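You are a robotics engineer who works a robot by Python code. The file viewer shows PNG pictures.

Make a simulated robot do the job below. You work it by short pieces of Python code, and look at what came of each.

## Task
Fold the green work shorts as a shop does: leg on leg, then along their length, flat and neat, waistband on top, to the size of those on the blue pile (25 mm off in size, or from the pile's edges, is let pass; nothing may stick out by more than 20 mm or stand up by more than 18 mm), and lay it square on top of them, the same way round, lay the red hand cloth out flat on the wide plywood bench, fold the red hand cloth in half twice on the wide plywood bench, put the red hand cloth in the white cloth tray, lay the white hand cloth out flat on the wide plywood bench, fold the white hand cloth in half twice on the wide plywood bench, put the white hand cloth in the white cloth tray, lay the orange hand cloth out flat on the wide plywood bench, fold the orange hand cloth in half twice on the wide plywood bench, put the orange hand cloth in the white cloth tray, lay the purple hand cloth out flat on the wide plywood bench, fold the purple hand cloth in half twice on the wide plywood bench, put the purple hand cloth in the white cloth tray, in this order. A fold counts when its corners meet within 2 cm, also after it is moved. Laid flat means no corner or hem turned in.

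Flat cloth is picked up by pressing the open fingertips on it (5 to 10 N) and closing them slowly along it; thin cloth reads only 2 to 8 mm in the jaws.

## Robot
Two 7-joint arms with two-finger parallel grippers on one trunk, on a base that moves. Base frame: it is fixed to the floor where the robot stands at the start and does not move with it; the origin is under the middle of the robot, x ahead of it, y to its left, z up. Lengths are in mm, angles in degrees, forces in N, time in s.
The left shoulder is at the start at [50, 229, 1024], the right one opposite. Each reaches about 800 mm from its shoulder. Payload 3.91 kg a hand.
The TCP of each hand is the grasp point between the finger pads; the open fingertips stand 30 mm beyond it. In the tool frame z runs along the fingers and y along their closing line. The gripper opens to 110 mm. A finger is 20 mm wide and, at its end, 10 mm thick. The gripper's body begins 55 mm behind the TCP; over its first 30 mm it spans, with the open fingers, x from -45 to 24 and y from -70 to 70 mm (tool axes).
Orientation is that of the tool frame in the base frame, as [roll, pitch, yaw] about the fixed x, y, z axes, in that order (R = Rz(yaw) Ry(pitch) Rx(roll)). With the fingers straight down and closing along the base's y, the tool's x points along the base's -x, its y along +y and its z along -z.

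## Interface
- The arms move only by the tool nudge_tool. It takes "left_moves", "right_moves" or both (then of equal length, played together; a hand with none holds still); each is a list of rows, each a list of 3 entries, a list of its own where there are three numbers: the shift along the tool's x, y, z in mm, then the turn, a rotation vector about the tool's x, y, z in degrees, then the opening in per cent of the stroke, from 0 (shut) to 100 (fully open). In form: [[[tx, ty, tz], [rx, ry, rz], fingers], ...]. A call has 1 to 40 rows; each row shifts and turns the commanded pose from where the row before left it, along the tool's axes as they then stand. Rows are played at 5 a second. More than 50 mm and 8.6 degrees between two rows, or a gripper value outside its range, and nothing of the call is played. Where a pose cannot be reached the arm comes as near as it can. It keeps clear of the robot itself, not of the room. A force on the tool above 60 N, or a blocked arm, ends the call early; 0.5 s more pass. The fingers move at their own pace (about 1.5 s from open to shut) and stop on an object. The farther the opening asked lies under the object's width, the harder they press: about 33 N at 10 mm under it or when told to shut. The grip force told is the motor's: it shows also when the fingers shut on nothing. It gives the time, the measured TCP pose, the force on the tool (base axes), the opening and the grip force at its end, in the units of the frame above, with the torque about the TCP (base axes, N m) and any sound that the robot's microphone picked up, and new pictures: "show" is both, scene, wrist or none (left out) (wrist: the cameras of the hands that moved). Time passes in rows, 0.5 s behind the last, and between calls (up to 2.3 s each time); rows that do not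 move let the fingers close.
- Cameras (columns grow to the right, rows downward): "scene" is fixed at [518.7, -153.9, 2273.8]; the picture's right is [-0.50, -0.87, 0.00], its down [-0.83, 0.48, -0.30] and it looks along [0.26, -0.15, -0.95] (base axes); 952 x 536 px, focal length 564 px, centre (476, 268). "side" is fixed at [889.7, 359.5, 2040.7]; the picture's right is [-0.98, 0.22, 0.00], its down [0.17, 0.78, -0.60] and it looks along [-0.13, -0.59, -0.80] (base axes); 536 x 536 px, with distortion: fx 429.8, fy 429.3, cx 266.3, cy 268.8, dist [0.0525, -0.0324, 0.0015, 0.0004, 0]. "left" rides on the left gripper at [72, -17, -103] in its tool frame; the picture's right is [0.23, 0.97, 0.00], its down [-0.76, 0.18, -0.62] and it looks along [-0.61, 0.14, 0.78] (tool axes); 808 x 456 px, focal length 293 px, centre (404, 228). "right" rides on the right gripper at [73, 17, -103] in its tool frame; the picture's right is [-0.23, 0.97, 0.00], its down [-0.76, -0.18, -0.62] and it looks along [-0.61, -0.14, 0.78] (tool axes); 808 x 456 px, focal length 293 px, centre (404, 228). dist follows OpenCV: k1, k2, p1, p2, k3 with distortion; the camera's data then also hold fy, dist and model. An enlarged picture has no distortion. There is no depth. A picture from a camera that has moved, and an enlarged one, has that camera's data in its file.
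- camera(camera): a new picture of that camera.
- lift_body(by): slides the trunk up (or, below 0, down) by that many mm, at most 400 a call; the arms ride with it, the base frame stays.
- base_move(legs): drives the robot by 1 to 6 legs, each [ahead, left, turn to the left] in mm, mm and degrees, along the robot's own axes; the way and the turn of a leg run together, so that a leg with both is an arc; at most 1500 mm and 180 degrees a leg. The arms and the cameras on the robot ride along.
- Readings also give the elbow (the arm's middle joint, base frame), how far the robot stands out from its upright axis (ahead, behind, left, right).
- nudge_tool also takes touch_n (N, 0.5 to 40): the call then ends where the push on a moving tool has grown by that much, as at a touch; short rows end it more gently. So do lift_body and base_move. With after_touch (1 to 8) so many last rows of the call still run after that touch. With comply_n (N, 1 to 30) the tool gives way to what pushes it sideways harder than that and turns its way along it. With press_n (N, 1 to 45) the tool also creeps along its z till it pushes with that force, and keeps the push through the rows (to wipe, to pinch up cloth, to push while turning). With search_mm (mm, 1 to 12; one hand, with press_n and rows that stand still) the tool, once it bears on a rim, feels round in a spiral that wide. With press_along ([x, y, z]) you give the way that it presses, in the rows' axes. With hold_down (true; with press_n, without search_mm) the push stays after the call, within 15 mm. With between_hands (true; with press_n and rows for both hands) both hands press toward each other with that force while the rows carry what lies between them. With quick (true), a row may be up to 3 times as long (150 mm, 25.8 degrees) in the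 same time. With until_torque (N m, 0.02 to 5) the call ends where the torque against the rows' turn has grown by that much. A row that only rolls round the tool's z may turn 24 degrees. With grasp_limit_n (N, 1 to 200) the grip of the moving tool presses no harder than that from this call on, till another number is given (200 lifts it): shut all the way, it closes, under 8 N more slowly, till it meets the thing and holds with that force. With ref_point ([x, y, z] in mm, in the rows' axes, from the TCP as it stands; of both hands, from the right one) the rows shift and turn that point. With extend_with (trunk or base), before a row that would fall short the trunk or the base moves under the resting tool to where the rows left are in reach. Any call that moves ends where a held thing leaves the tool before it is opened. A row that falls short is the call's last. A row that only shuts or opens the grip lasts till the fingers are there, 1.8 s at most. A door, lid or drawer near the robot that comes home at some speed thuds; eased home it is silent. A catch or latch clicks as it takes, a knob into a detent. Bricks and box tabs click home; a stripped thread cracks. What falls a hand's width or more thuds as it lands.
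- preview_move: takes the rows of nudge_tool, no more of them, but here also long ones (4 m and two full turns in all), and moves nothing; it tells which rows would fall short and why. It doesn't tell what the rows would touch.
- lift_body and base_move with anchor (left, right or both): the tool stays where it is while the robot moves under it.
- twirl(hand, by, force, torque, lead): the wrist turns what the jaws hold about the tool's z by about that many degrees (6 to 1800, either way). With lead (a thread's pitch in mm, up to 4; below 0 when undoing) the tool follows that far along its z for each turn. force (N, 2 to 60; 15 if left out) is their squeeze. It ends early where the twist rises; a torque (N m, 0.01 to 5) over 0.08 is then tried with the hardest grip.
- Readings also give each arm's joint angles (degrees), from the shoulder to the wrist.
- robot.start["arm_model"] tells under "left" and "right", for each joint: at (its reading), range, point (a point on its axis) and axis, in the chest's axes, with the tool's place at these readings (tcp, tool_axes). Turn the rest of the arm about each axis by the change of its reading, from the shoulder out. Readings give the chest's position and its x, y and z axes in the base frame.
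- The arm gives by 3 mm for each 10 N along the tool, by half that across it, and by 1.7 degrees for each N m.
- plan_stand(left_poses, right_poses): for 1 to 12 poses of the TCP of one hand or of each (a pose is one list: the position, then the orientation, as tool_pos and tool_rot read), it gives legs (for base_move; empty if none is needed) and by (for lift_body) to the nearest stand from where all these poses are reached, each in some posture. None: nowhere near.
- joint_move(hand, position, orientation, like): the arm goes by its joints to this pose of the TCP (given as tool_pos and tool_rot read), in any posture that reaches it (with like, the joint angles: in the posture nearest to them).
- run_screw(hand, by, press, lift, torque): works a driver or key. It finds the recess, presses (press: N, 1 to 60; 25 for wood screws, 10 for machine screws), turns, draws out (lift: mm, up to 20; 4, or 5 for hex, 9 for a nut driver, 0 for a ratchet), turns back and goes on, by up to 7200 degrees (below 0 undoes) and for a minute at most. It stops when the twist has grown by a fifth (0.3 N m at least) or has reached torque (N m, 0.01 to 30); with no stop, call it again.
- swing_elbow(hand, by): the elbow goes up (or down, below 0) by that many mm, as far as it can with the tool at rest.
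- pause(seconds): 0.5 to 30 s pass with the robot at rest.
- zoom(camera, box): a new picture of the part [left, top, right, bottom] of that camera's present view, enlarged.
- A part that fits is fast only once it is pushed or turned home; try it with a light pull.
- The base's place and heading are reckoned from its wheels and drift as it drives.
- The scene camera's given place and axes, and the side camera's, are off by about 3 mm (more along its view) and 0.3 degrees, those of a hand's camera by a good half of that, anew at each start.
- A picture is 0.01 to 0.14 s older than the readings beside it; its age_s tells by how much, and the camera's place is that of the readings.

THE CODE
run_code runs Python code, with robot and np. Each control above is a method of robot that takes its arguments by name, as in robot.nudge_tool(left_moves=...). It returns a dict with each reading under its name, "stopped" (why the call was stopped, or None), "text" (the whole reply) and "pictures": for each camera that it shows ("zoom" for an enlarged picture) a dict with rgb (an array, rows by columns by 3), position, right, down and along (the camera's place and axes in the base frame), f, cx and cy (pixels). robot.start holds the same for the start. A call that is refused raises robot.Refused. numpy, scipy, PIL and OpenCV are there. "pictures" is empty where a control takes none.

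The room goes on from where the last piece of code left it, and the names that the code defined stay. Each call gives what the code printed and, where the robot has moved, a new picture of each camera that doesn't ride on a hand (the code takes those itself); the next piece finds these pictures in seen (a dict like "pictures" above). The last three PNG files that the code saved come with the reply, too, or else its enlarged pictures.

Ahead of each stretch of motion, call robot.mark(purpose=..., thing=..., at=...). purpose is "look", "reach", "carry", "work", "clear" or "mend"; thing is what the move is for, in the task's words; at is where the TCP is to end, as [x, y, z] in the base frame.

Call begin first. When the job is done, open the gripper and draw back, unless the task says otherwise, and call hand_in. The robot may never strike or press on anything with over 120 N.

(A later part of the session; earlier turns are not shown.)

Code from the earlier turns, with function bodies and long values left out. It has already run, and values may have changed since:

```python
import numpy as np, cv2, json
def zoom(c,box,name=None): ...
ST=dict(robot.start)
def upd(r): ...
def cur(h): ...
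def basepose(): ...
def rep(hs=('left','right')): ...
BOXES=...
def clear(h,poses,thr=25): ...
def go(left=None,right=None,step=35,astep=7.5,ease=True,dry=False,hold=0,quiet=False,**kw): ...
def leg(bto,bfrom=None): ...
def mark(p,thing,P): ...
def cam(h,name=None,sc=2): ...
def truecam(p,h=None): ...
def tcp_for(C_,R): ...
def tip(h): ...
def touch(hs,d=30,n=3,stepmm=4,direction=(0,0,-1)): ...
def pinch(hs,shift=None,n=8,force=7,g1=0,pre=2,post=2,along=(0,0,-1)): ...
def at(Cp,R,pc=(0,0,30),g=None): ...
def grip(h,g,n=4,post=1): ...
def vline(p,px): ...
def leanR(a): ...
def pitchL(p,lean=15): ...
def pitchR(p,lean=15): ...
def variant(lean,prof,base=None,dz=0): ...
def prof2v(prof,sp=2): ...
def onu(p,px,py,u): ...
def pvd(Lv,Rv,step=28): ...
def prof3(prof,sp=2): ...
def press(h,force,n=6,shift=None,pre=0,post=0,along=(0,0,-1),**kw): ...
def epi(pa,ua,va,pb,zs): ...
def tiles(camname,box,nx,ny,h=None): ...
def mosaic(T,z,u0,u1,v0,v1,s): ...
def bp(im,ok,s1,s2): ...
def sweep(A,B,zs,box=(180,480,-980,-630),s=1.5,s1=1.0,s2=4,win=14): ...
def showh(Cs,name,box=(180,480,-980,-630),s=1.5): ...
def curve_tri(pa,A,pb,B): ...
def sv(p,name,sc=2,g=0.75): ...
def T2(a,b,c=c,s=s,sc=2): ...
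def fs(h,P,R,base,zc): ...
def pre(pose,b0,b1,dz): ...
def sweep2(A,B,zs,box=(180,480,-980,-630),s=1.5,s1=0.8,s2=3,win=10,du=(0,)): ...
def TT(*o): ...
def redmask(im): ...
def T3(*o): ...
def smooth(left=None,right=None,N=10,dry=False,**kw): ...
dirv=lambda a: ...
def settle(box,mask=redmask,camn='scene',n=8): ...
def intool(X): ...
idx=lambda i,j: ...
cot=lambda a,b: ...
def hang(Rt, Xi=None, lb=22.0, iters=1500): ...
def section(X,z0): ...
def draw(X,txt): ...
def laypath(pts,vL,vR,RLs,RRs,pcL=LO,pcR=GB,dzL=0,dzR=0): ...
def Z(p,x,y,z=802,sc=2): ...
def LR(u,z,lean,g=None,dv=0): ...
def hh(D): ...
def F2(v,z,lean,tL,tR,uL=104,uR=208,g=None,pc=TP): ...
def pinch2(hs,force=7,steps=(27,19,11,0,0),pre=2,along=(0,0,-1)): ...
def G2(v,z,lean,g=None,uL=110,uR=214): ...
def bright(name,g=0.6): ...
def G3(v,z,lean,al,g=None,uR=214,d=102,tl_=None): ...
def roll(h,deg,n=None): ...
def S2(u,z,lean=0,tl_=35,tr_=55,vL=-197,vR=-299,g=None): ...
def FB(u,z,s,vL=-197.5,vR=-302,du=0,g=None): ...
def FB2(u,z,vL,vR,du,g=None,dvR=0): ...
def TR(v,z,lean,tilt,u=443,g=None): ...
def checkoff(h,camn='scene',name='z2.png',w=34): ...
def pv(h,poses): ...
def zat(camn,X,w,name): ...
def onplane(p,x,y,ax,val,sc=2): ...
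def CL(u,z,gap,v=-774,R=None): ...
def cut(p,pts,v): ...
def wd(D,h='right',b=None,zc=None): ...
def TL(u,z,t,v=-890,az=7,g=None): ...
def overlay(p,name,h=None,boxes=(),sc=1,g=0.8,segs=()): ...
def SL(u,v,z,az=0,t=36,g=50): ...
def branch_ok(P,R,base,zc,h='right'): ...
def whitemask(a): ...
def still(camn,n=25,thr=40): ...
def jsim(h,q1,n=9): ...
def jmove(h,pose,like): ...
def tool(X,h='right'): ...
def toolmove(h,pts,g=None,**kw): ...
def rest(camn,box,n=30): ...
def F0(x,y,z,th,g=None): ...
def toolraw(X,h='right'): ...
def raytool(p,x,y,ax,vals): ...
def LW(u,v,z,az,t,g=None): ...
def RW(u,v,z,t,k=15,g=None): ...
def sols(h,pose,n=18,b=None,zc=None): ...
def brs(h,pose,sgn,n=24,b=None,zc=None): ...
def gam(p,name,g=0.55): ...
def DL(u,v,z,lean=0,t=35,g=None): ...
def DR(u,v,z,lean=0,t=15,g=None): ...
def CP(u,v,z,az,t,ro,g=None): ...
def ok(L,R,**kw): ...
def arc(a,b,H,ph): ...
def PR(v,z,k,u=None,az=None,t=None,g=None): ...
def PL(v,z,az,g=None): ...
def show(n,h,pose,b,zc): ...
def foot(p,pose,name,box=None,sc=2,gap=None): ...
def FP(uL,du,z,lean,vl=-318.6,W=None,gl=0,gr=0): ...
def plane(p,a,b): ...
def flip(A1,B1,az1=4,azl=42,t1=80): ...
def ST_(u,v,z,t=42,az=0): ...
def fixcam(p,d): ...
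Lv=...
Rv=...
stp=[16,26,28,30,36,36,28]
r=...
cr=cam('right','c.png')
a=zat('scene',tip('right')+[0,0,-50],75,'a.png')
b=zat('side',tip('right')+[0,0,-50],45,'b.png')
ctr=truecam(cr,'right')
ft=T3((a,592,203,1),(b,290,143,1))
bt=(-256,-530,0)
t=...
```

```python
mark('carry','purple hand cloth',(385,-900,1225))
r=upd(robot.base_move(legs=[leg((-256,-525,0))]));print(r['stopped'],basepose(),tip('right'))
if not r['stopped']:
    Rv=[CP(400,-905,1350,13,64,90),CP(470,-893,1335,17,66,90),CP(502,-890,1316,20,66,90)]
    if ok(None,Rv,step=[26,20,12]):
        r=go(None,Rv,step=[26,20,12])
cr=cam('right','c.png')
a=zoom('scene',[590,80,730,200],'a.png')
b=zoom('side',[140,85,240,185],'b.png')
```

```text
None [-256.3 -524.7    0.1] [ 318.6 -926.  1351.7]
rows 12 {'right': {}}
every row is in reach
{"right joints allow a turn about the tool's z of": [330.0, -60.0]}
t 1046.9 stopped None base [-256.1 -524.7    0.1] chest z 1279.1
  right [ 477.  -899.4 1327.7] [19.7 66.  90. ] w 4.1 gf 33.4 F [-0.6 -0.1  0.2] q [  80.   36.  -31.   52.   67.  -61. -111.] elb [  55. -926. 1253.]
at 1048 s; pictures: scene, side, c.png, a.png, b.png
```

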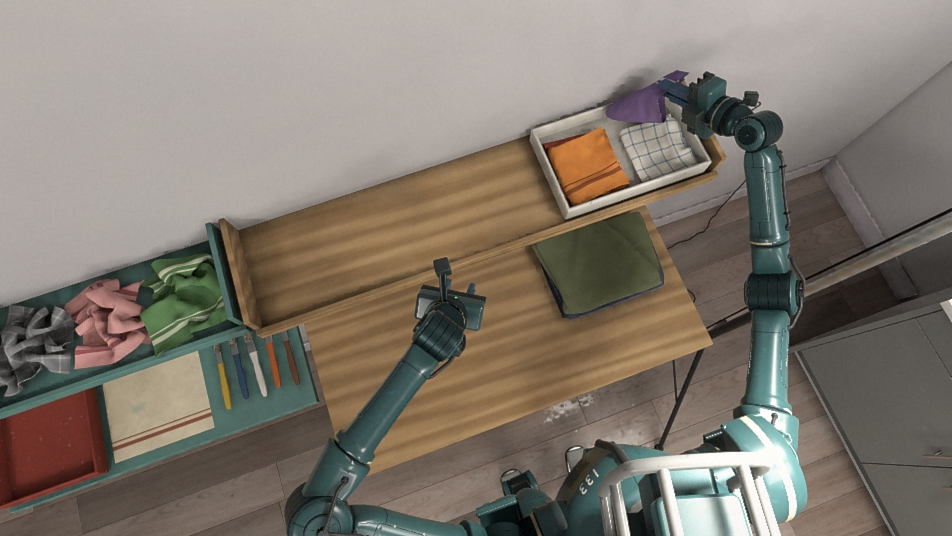

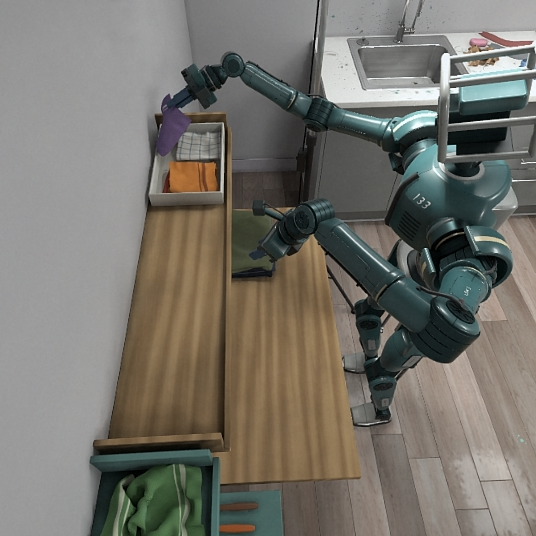

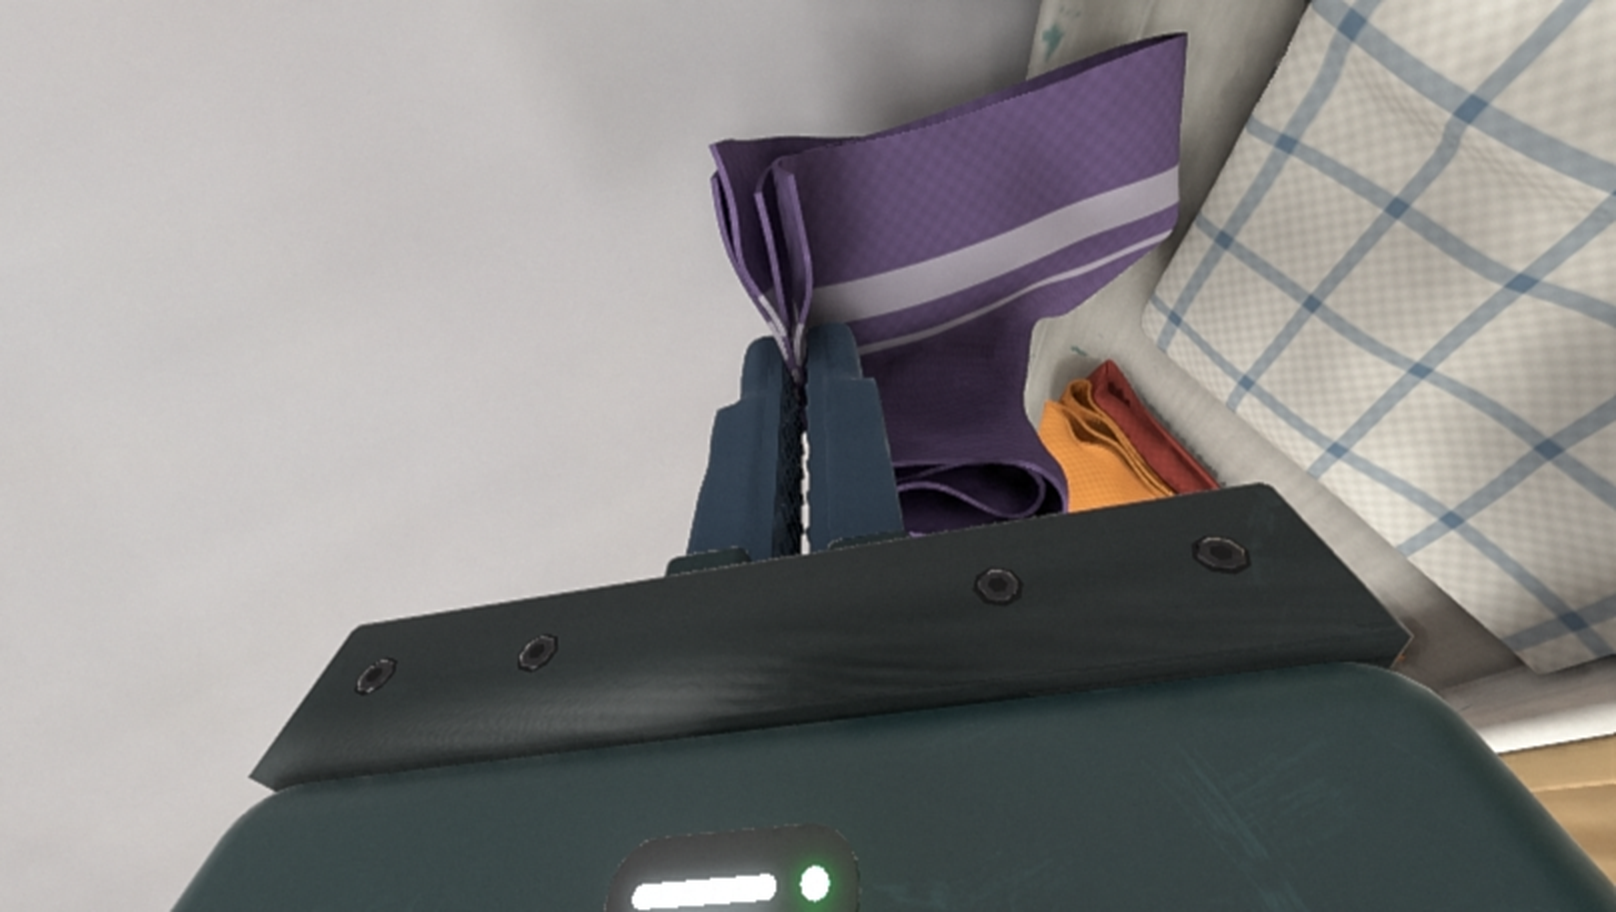

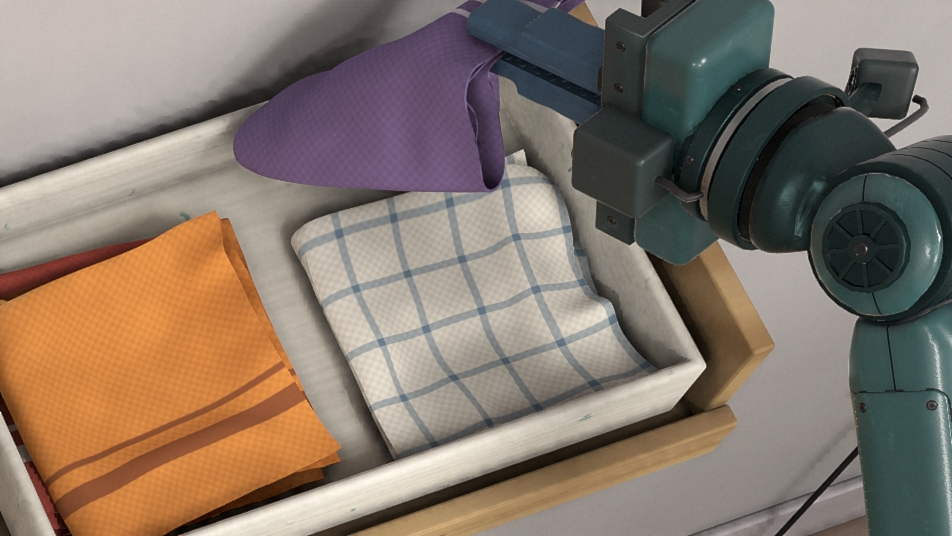

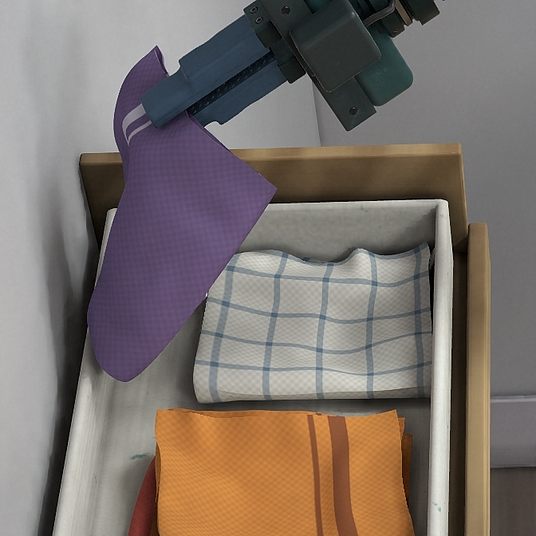

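```python
ctr=truecam(cr,'right');t=tip('right');print(t)
ft=T3((a,481,14,1),(b,146,104,1));print('upper fingertip',ft,(cur('right')[0]+cur('right')[1]@[0,-10,30]).round(1))
for nm,pa,pb in (('loop front',(492,191),(277,189)),('loop rear',(234,150),(118,380)),('white rear left',(293,238),(197,400))):
    X,e=T3((a,*pa,1),(b,*pb,1));print(nm,X,e,(X-t).round())
print('rear right',[ (Z(ctr,1187,34,z=z,sc=2)+[-9,-5,8]).round() for z in (1190,1200,1210,1220,1230)])
print('rear right vs side',T3((ctr,1187,34,2),(b,206,295,1)))
print('white pts',[T3((a,*pa,1),(b,*pb,1))[0] for pa,pb in (((483,312),(324,349)),((396,215),(222,345)))])
```

```text
[ 502.8 -890.2 1315.5]
upper fingertip (array([ 488.3, -894.3, 1336.7]), [2.6, 2.6]) [ 506.7 -888.8 1324.6]
loop front [ 426.3 -886.3 1289.6] [0.5, 0.5] [-77.   4. -26.]
loop rear [ 522.  -821.4 1215.2] [0.3, 0.3] [  19.   69. -100.]
white rear left [ 485.  -844.8 1180.8] [0.4, 0.4] [ -18.   45. -135.]
rear right [array([ 513., -931., 1198.]), array([ 506., -936., 1208.]), array([ 499., -940., 1218.]), array([ 492., -945., 1228.]), array([ 485., -950., 1238.])]
rear right vs side (array([ 497.3, -931.1, 1199.6]), [15.2, 15.2])
white pts [array([ 422.6, -927.4, 1153.6]), array([ 476.4, -896.4, 1181.1])]
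at 1048 s; pictures: none, as the robot has not moved
```

```python
Rv=[CP(510,-888,1294,22,67,90),CP(518,-886,1278,22,68,90),CP(495,-880,1268,14,66,97),CP(465,-874,1256,4,63,102)]
BOXs=BOXES
print(clear('right',[(p[0]+[-15,-5,10],p[1],0) for p in Rv]))
if ok(None,Rv,step=[11,9,12,13]):
    r=go(None,Rv,step=[11,9,12,13])
cr=cam('right','c.png')
a=zoom('scene',[590,80,730,200],'a.png')
b=zoom('side',[140,95,240,195],'b.png')
```

```text
{('body', 'trayF'): (24, 3)}
rows 11 {'right': {('body', 'trayF'): (17, 10)}}
every row is in reach
{"right joints allow a turn about the tool's z of": [310.0, -120.0]}
t 1050.8 stopped None base [-256.1 -524.7    0.1] chest z 1278.9
  right [ 438.4 -876.2 1269.8] [  4.1  62.7 101.8] w 4.1 gf 32.9 F [-0.2 -0.1  0.2] q [ 66.  41. -32.  79.  44. -63. -64.] elb [  26. -948. 1196.]
at 1051 s; pictures: scene, side, c.png, a.png, b.png
```

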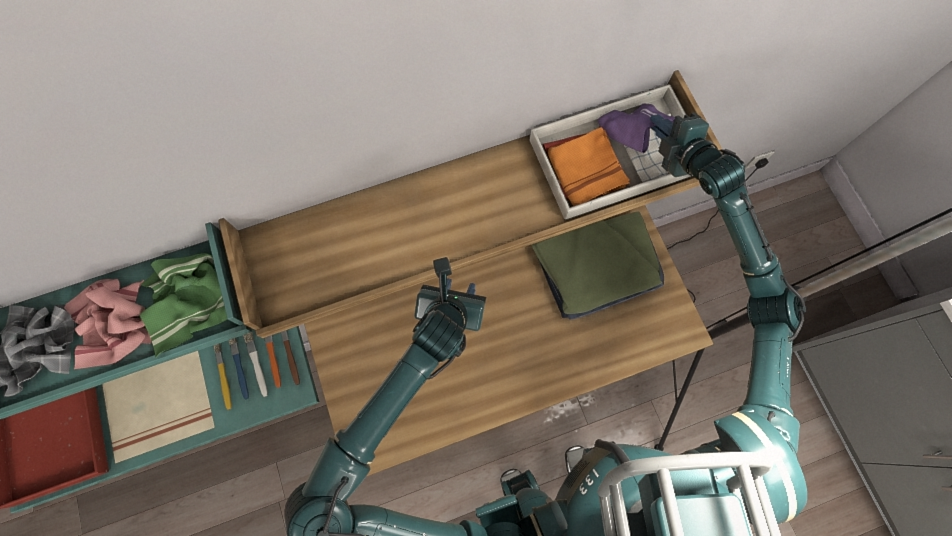

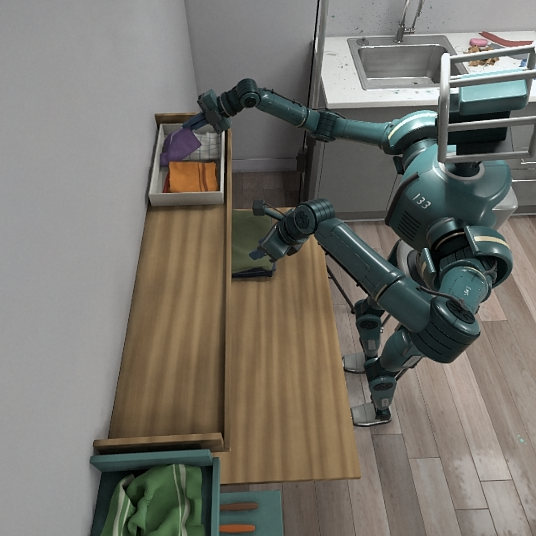

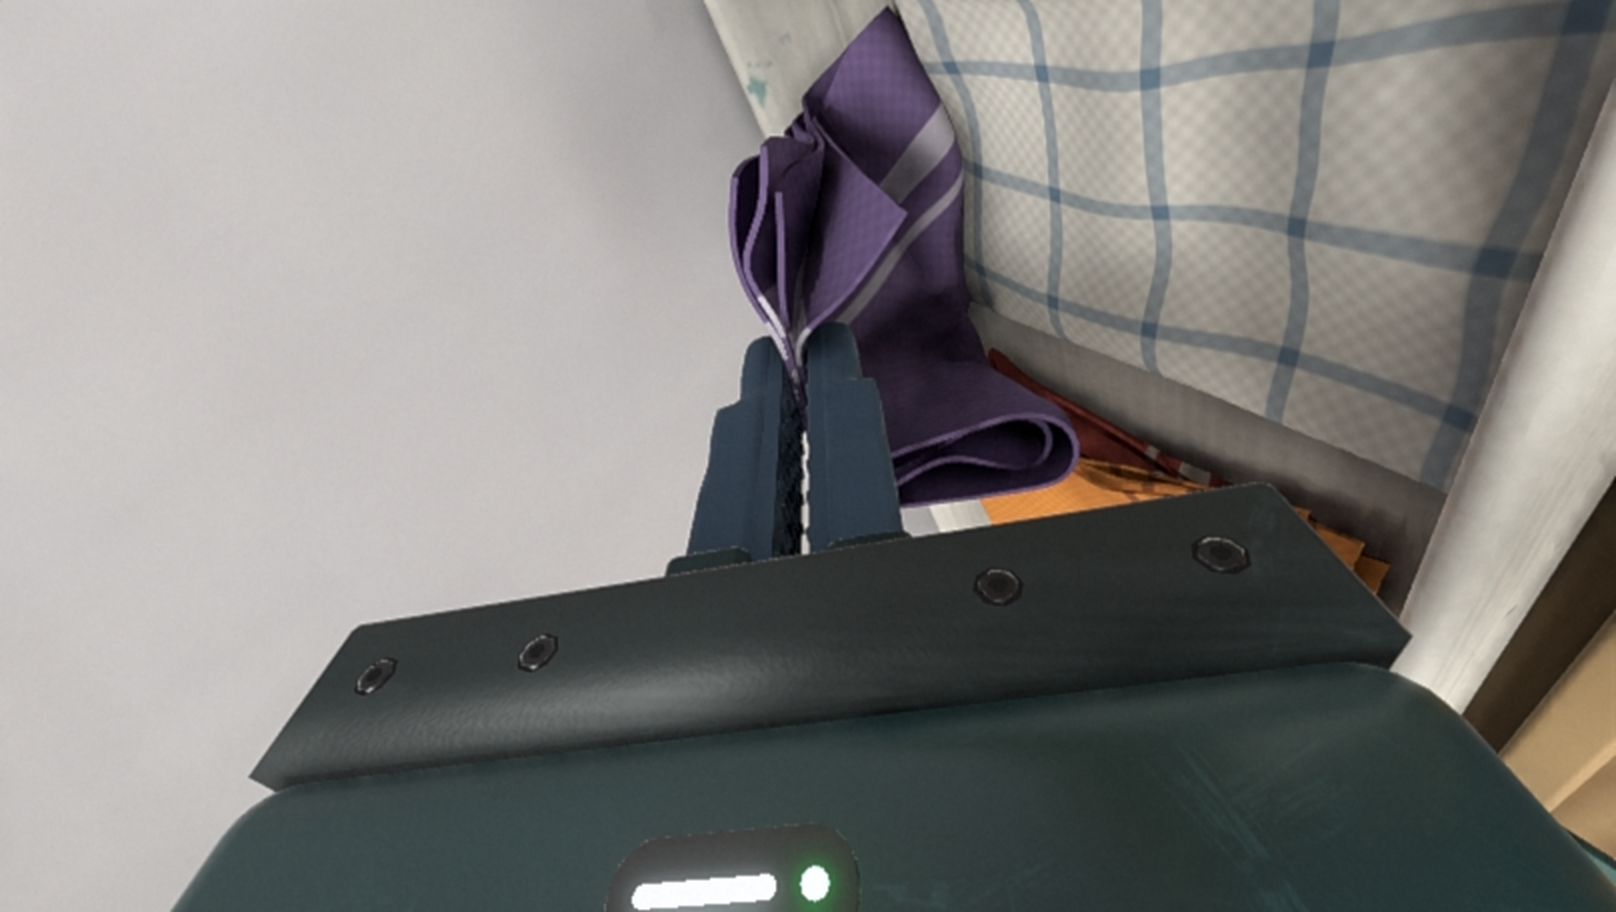

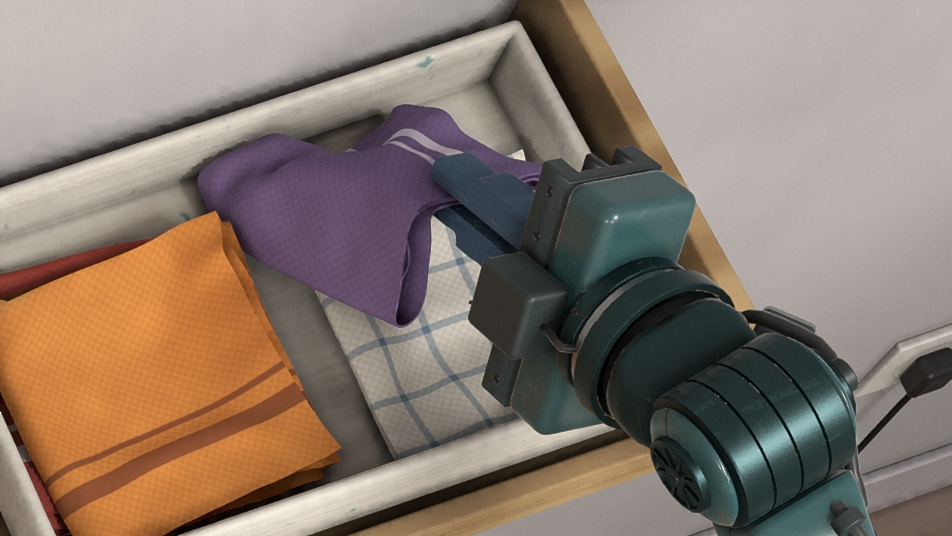

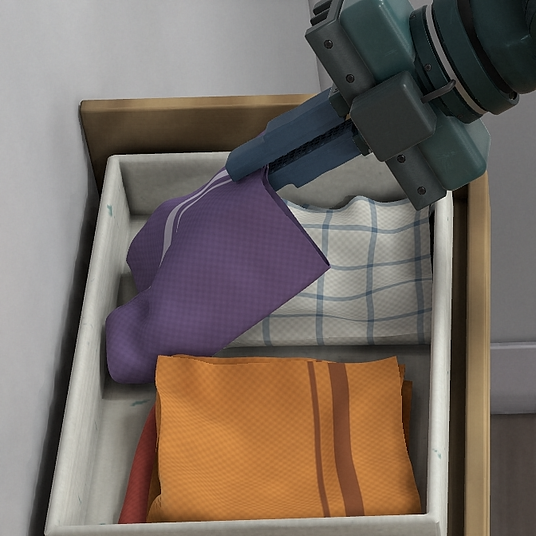

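```python
ctr=truecam(cr,'right');t=tip('right');print(t)
ft=T3((a,450,156,1),(b,229,163,1));print('upper fingertip',ft,(cur('right')[0]+cur('right')[1]@[0,-10,30]).round(1))
for nm,pa,pb in (('loop front',(402,326),(329,267)),('loop rear',(199,184),(118,380)),('hump',(272,134),(108,318)),('right belly',(405,104),(127,255))):
    X,e=T3((a,*pa,1),(b,*pb,1));print(nm,X,e)
dd=np.array([-14,-5,9.])
ctt=fixcam(ctr,dd) if True else None
print('white check',Z(ctt,1160,212,z=1188,sc=2))
print('rear right',[ Z(ctt,890,8,z=z,sc=2) for z in (1176,1185,1195)])
print('rear edge',[ Z(ctt,*xy,z=1180,sc=2) for xy in ((945,110),(963,180),(968,300))])
print('droop corner',raytool(cr,906/2,213/2,0,[40,45,50,55]))
z1=zoom('right',[340,0,560,270],'c.png')
a2=zoom('scene',[620,90,690,145],'a.png')
```

```text
[ 464.9 -874.3 1256. ]
upper fingertip (array([ 455.3, -884.4, 1274.9]), [0.0, 0.0]) [ 469.6 -876.1 1264.7]
loop front [ 403.5 -850.6 1228.6] [0.5, 0.5]
loop rear [ 526.3 -811.6 1185.4] [0.4, 0.4]
hump [ 533.3 -850.9 1198. ] [0.4, 0.4]
right belly [ 532.3 -926.  1185.6] [0.2, 0.2]
white check [ 413.3 -880.8 1188. ]
rear right [array([ 513.9, -927.4, 1176. ]), array([ 499.9, -929.5, 1185. ]), array([ 484.4, -931.8, 1195. ])]
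rear edge [array([ 492.8, -899.1, 1180. ]), array([ 492. , -876.7, 1180. ]), array([ 506.8, -824.9, 1180. ])]
droop corner [array([40. , 25.6, -2.4]), array([ 45. ,  24.1, -18.2]), array([ 50. ,  22.7, -33.9]), array([ 55. ,  21.2, -49.6])]
at 1051 s; pictures: c.png, a.png
```

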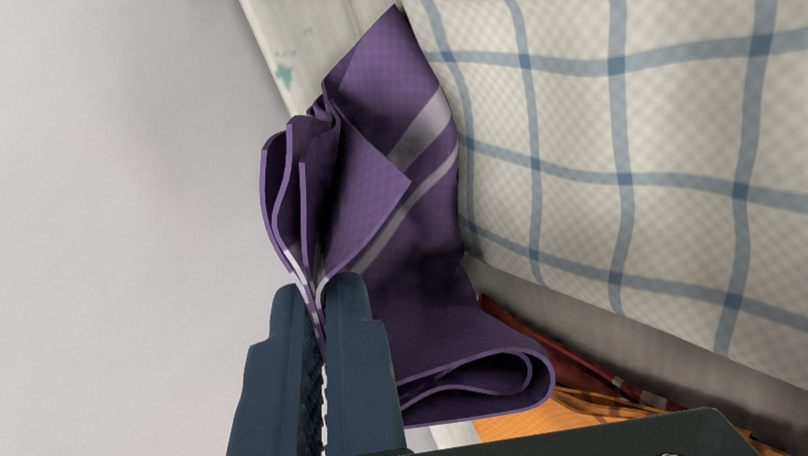

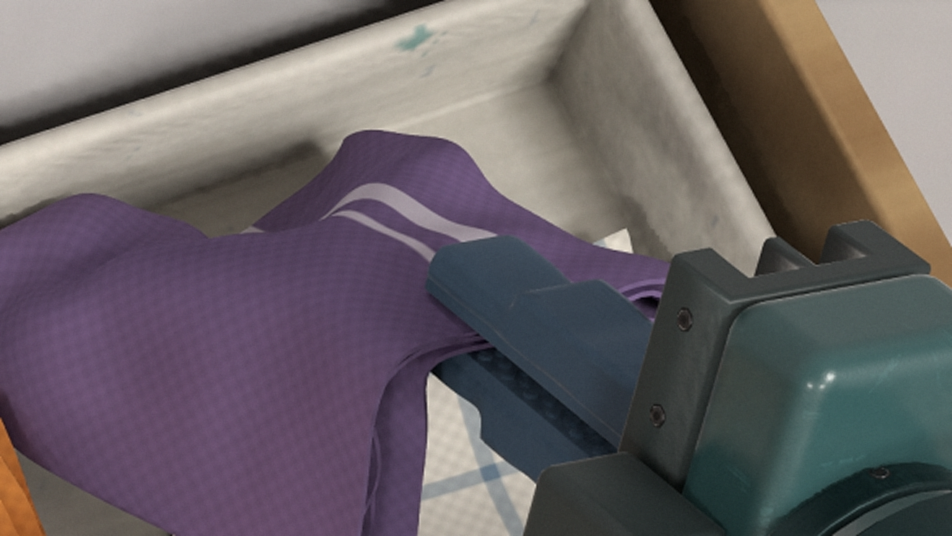

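```python
Rv=[CP(439,-880,1253,0,60,98),CP(416,-890,1238,-2,55,92)]
print(clear('right',[(p[0]+[-14,-8,10],p[1],0) for p in Rv]))
if ok(None,Rv,step=[11,10]):
    r=go(None,Rv,step=[11,10])
cr=cam('right','c.png')
a=zoom('scene',[590,90,720,200],'a.png')
b=zoom('side',[145,100,240,195],'b.png')
```

```text
{}
rows 7 {'right': {('body', 'trayF'): (16, 0)}}
every row is in reach
{"right joints allow a turn about the tool's z of": [310.0, -120.0]}
t 1053.0 stopped None base [-256.1 -524.7    0.1] chest z 1278.9
  right [ 391.5 -888.8 1254.4] [-1.6 55.  92.3] w 4.1 gf 33.4 F [-0.1 -0.2  0.2] q [ 64.  47. -34.  89.  44. -74. -63.] elb [   3. -972. 1199.]
at 1053 s; pictures: scene, side, c.png, a.png, b.png
```

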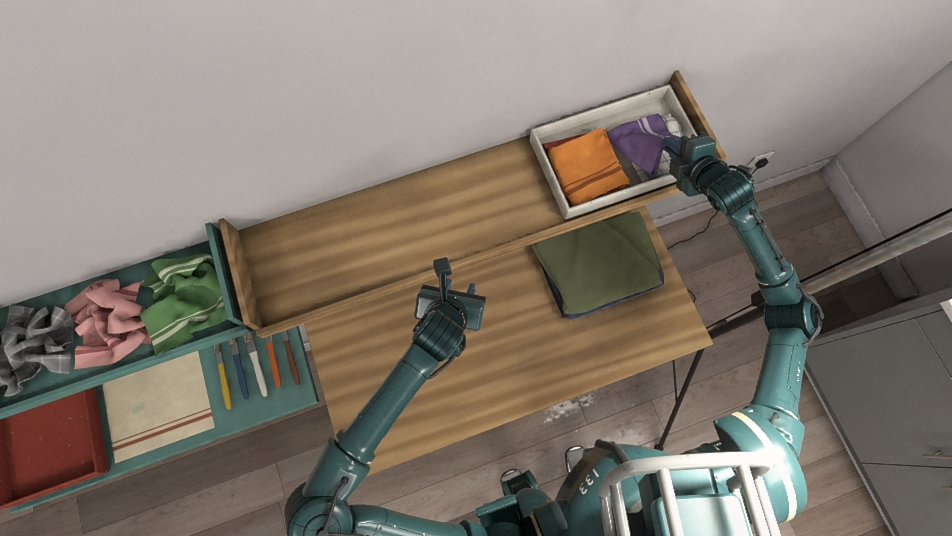

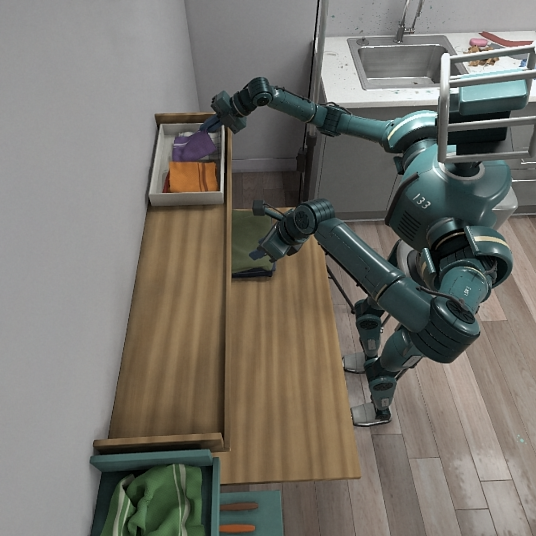

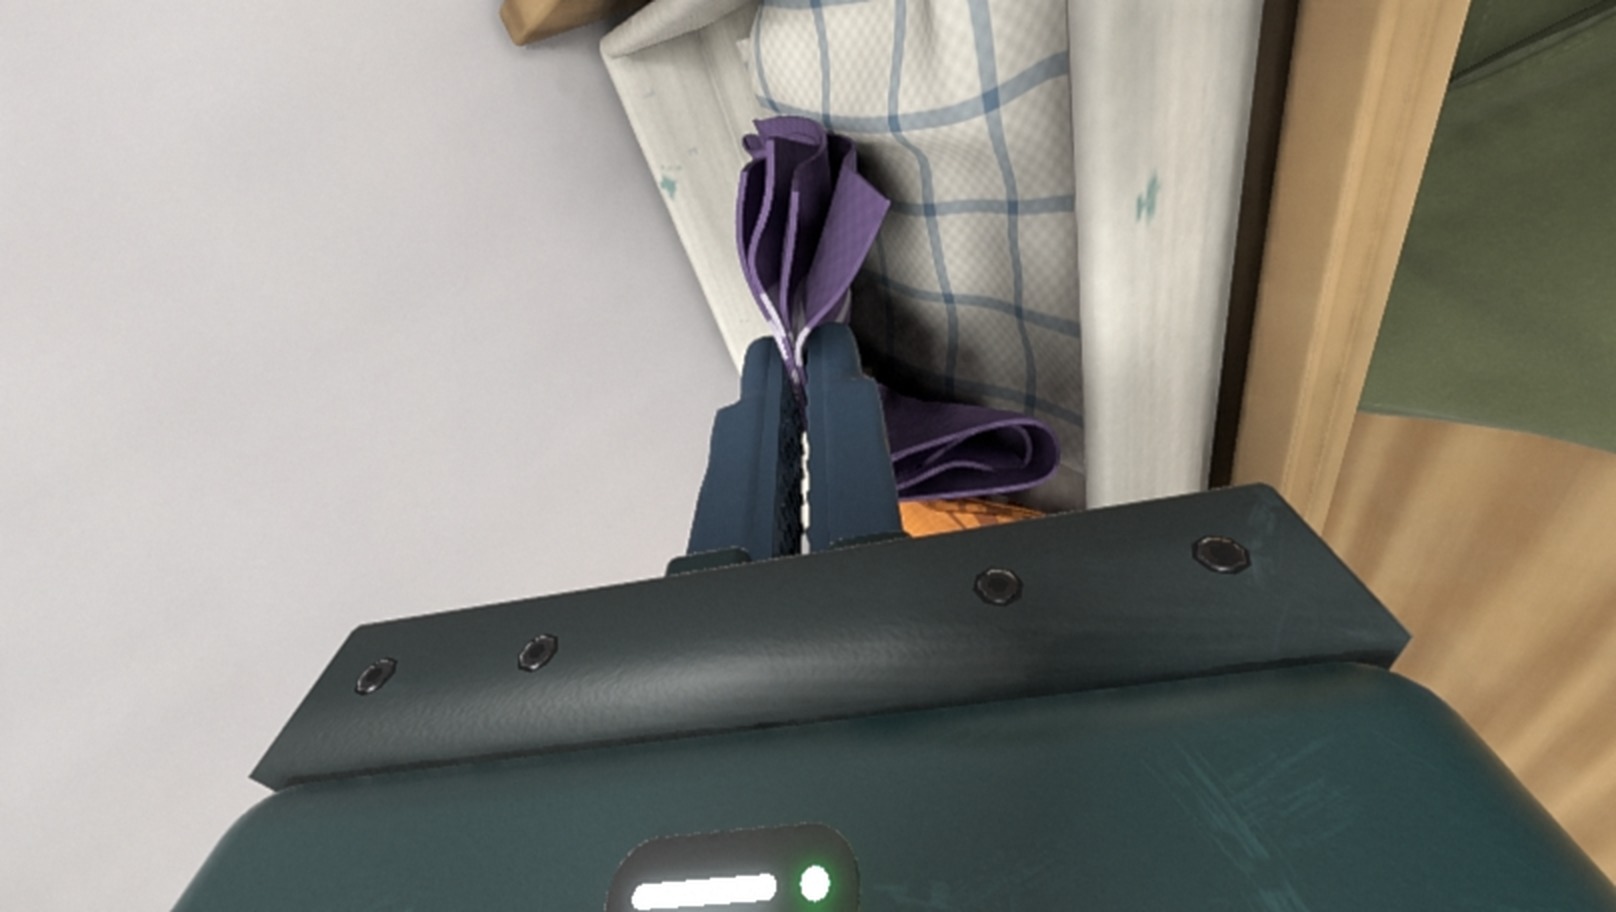

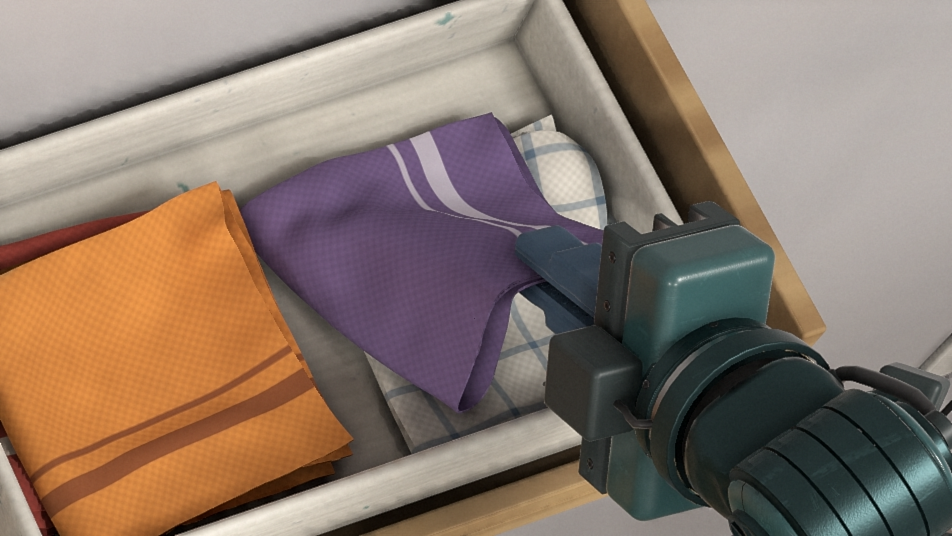

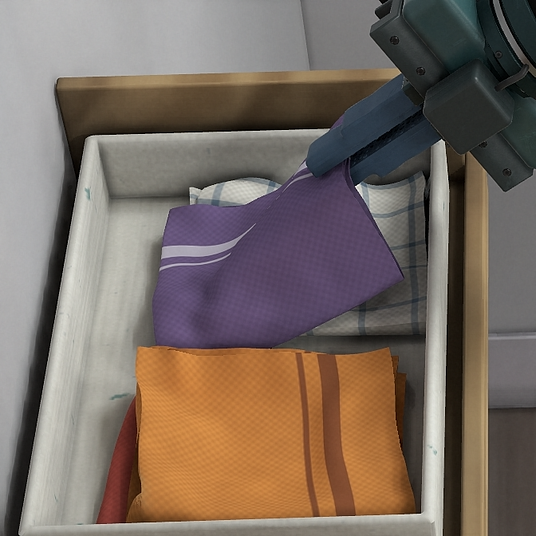

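```python
ctr=truecam(cr,'right');t=tip('right');print(t)
ft=T3((a,530,232,1),(b,310,153,1));print('upper fingertip',ft,(cur('right')[0]+cur('right')[1]@[0,-10,30]).round(1))
for nm,pa,pb in (('loop front',(463,411),(403,277)),('M',(492,113),(170,209)),('stripe rear',(420,135),(161,252))):
    X,e=T3((a,*pa,1),(b,*pb,1));print(nm,X,e)
print('loop rear',Z(a,243,207,z=1186,sc=1),'orange corner',Z(a,217,182,z=1205,sc=1),Z(a,231,190,z=1198,sc=1))
print('droop corner',raytool(cr,890/2,203/2,2,[0,5,10,15]))
for xy in ((742,170),(772,172),(793,192)): print(raytool(cr,xy[0]/2,xy[1]/2,2,[10,15]))
```

```text
[ 416.1 -889.4 1237.2]
upper fingertip (array([ 405.8, -891.6, 1262.4]), [0.5, 0.5]) [ 421.8 -890.  1245.4]
loop front [ 360.7 -858.  1206.2] [0.5, 0.5]
M [ 494.9 -939.6 1195.3] [0.9, 0.9]
stripe rear [ 498.  -906.9 1190.5] [1.0, 1.0]
loop rear [ 492.9 -818.6 1186. ] orange corner [ 499.3 -804.4 1205. ] [ 496.9 -811.7 1198. ]
droop corner [array([42. , 23.7,  0. ]), array([40.5, 24.1,  5. ]), array([39. , 24.4, 10. ]), array([37.5, 24.8, 15. ])]
[array([50.7, -0.7, 10. ]), array([49.7, -1.5, 15. ])]
[array([49.1,  4.5, 10. ]), array([48.1,  3.9, 15. ])]
[array([45. ,  7.3, 10. ]), array([43.8,  6.9, 15. ])]
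at 1053 s; pictures: none, as the robot has not moved
```

```python
Rv=[CP(414,-868,1237,-4,55,95),CP(412,-868,1223,-4,54,93),CP(407,-886,1214,-2,52,90),CP(403,-904,1206,0,50,88)]
print(clear('right',[(p[0]+[-13,-5,10],p[1],0) for p in Rv]))
if ok(None,Rv,step=[9,7,8,8]):
    r=go(None,Rv,step=[9,7,8,8])
cr=cam('right','c.png')
a=zoom('scene',[590,90,720,200],'a.png')
b=zoom('side',[145,100,240,195],'b.png')
```

```text
{('fing', 'trayF'): (21, 3)}
rows 12 {'right': {('fing', 'trayF'): (19, 11), ('fing', 'trayfloor'): (22, 11)}}
every row is in reach
{"right joints allow a turn about the tool's z of": [320.0, -110.0]}
t 1056.0 stopped None base [-256.1 -524.7    0.1] chest z 1278.9
  right [ 379.3 -904.9 1225.1] [-0.1 50.1 88.2] w 4.1 gf 32.8 F [-0.5 -0.1  0.2] q [ 62.  50. -34.  89.  50. -75. -70.] elb [ -11. -985. 1197.]
at 1056 s; pictures: scene, side, c.png, a.png, b.png
```

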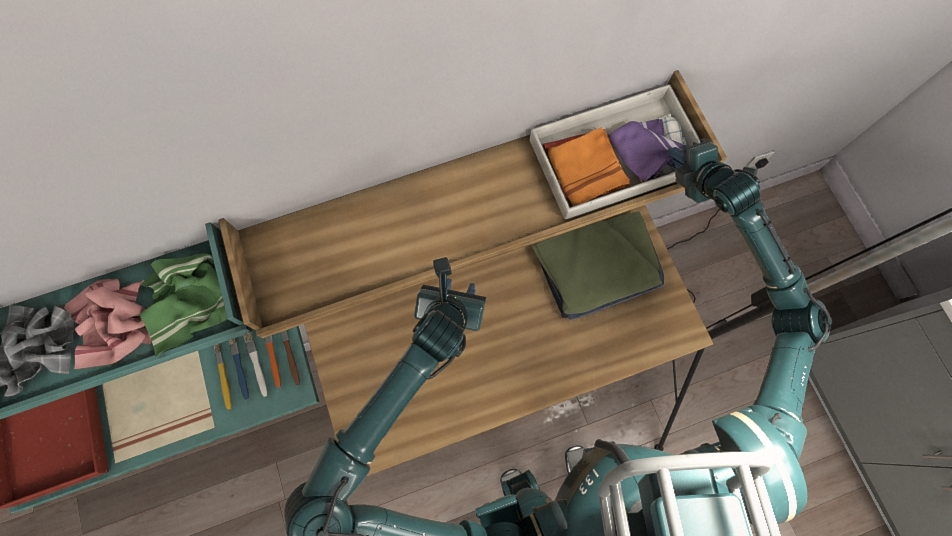

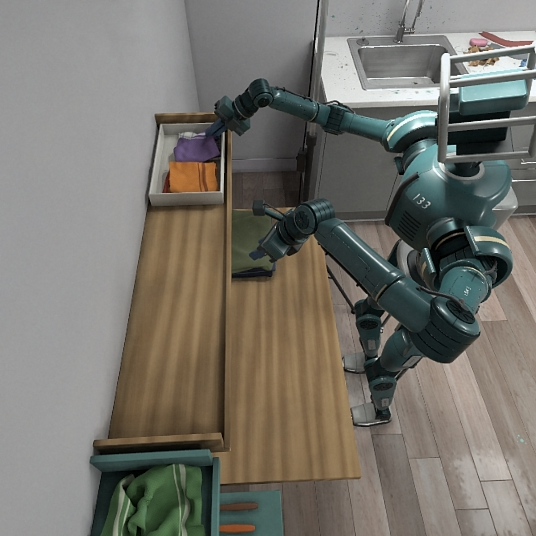

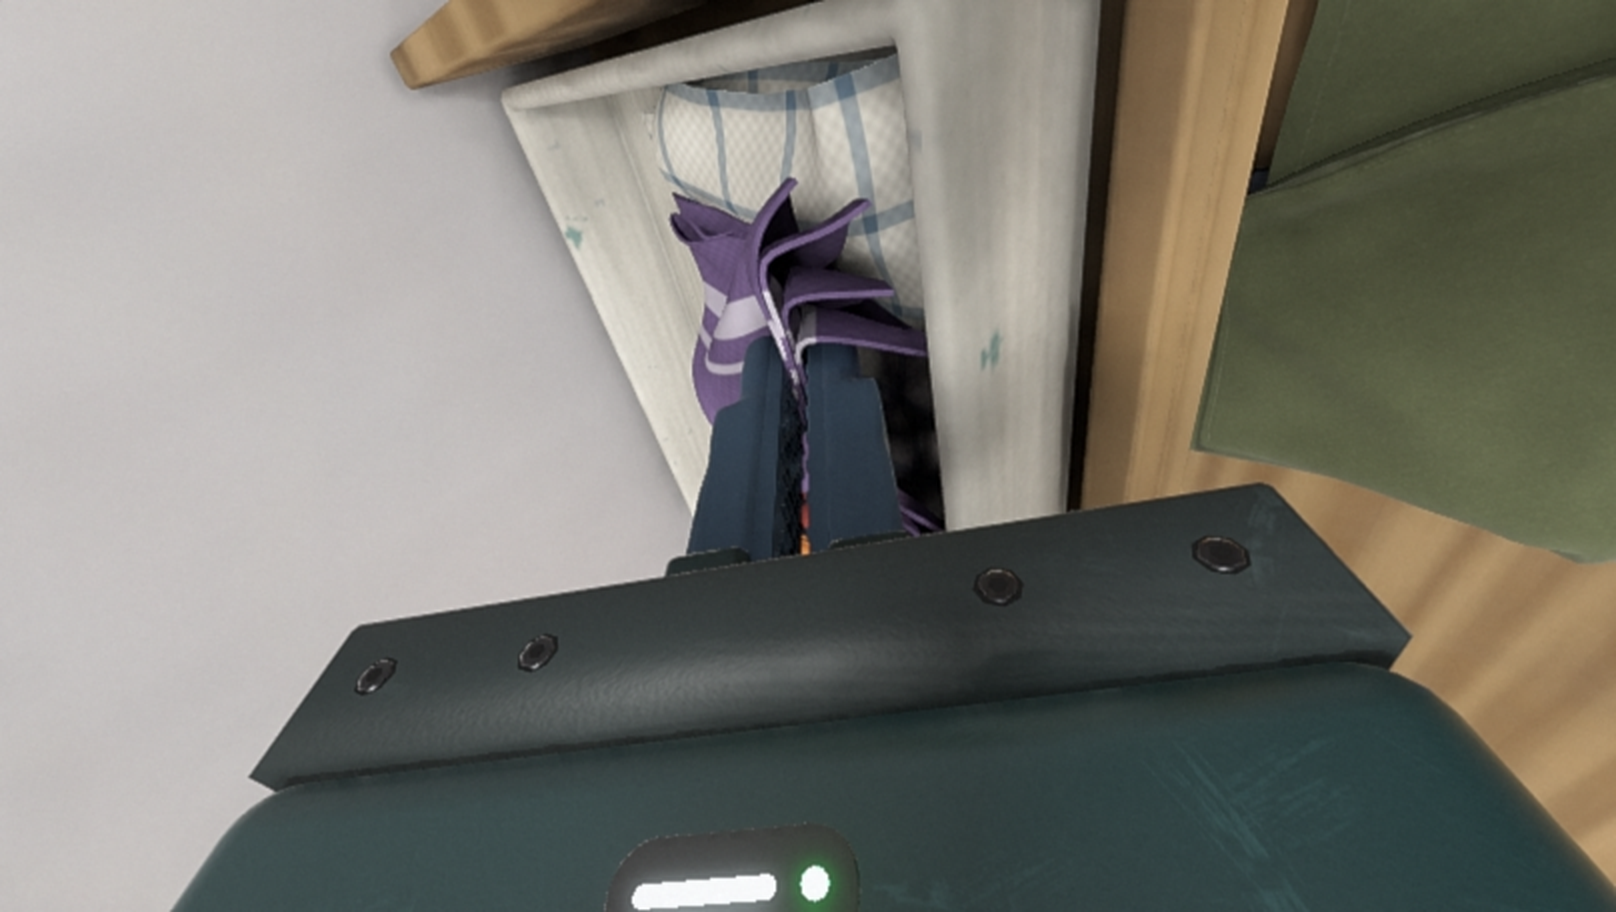

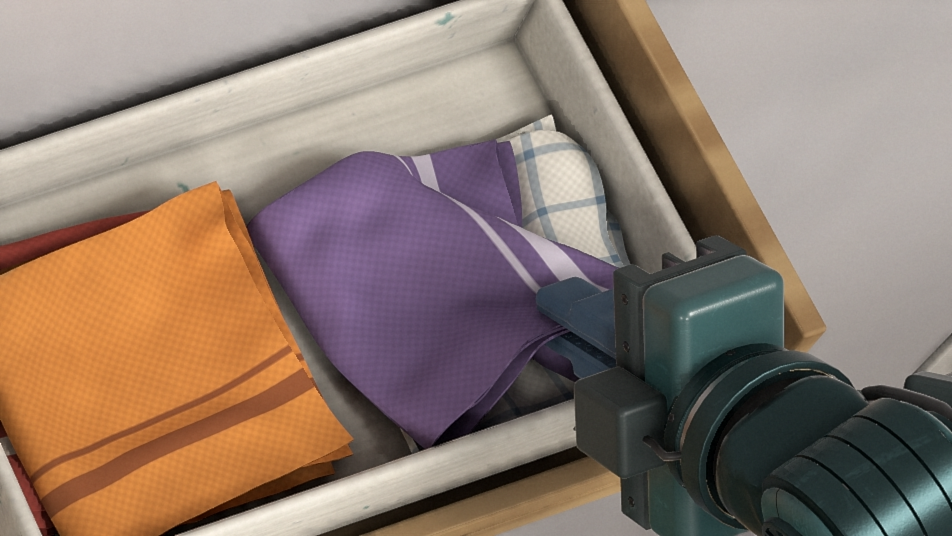

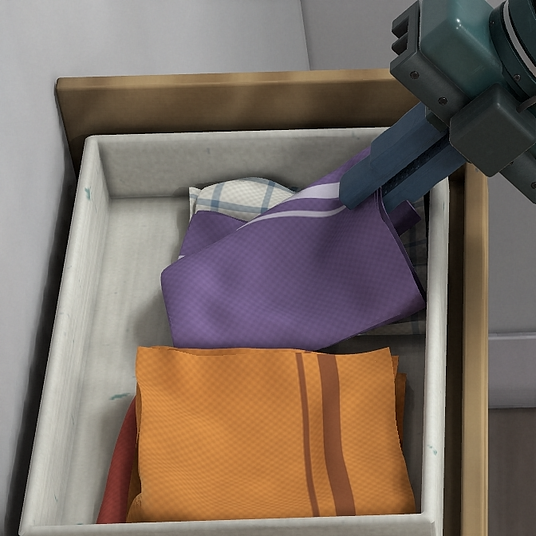

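```python
Rv=[CP(418,-900,1240,2,55,90),CP(455,-897,1288,8,62,90),CP(490,-895,1312,14,68,90),CP(504,-895,1303,16,70,90),CP(526,-895,1297,16,73,90)]
print(clear('right',[(p[0]+[-14,-5,10],p[1],0) for p in Rv]))
if ok(None,Rv,step=[16,20,16,9,9]):
    mark('mend','purple hand cloth',(385,-900,1220))
    r=go(None,Rv,step=[16,20,16,9,9])
cr=cam('right','c.png')
a=zoom('scene',[590,65,730,185],'a.png')
b=zoom('side',[140,90,235,185],'b.png')
```

```text
{}
rows 14 {'right': {('fing', 'trayF'): (22, 0), ('fing', 'wall'): (24, 13)}}
every row is in reach
{"right joints allow a turn about the tool's z of": [340.0, -60.0]}
t 1059.7 stopped None base [-256.1 -524.7    0.1] chest z 1278.9
  right [ 498.6 -902.  1305.5] [16.  72.7 89.8] w 4.1 gf 33.0 F [-0.6 -0.1  0.2] q [  75.   34.  -28.   52.   65.  -50. -111.] elb [  55. -920. 1229.]
at 1060 s; pictures: scene, side, c.png, a.png, b.png
```

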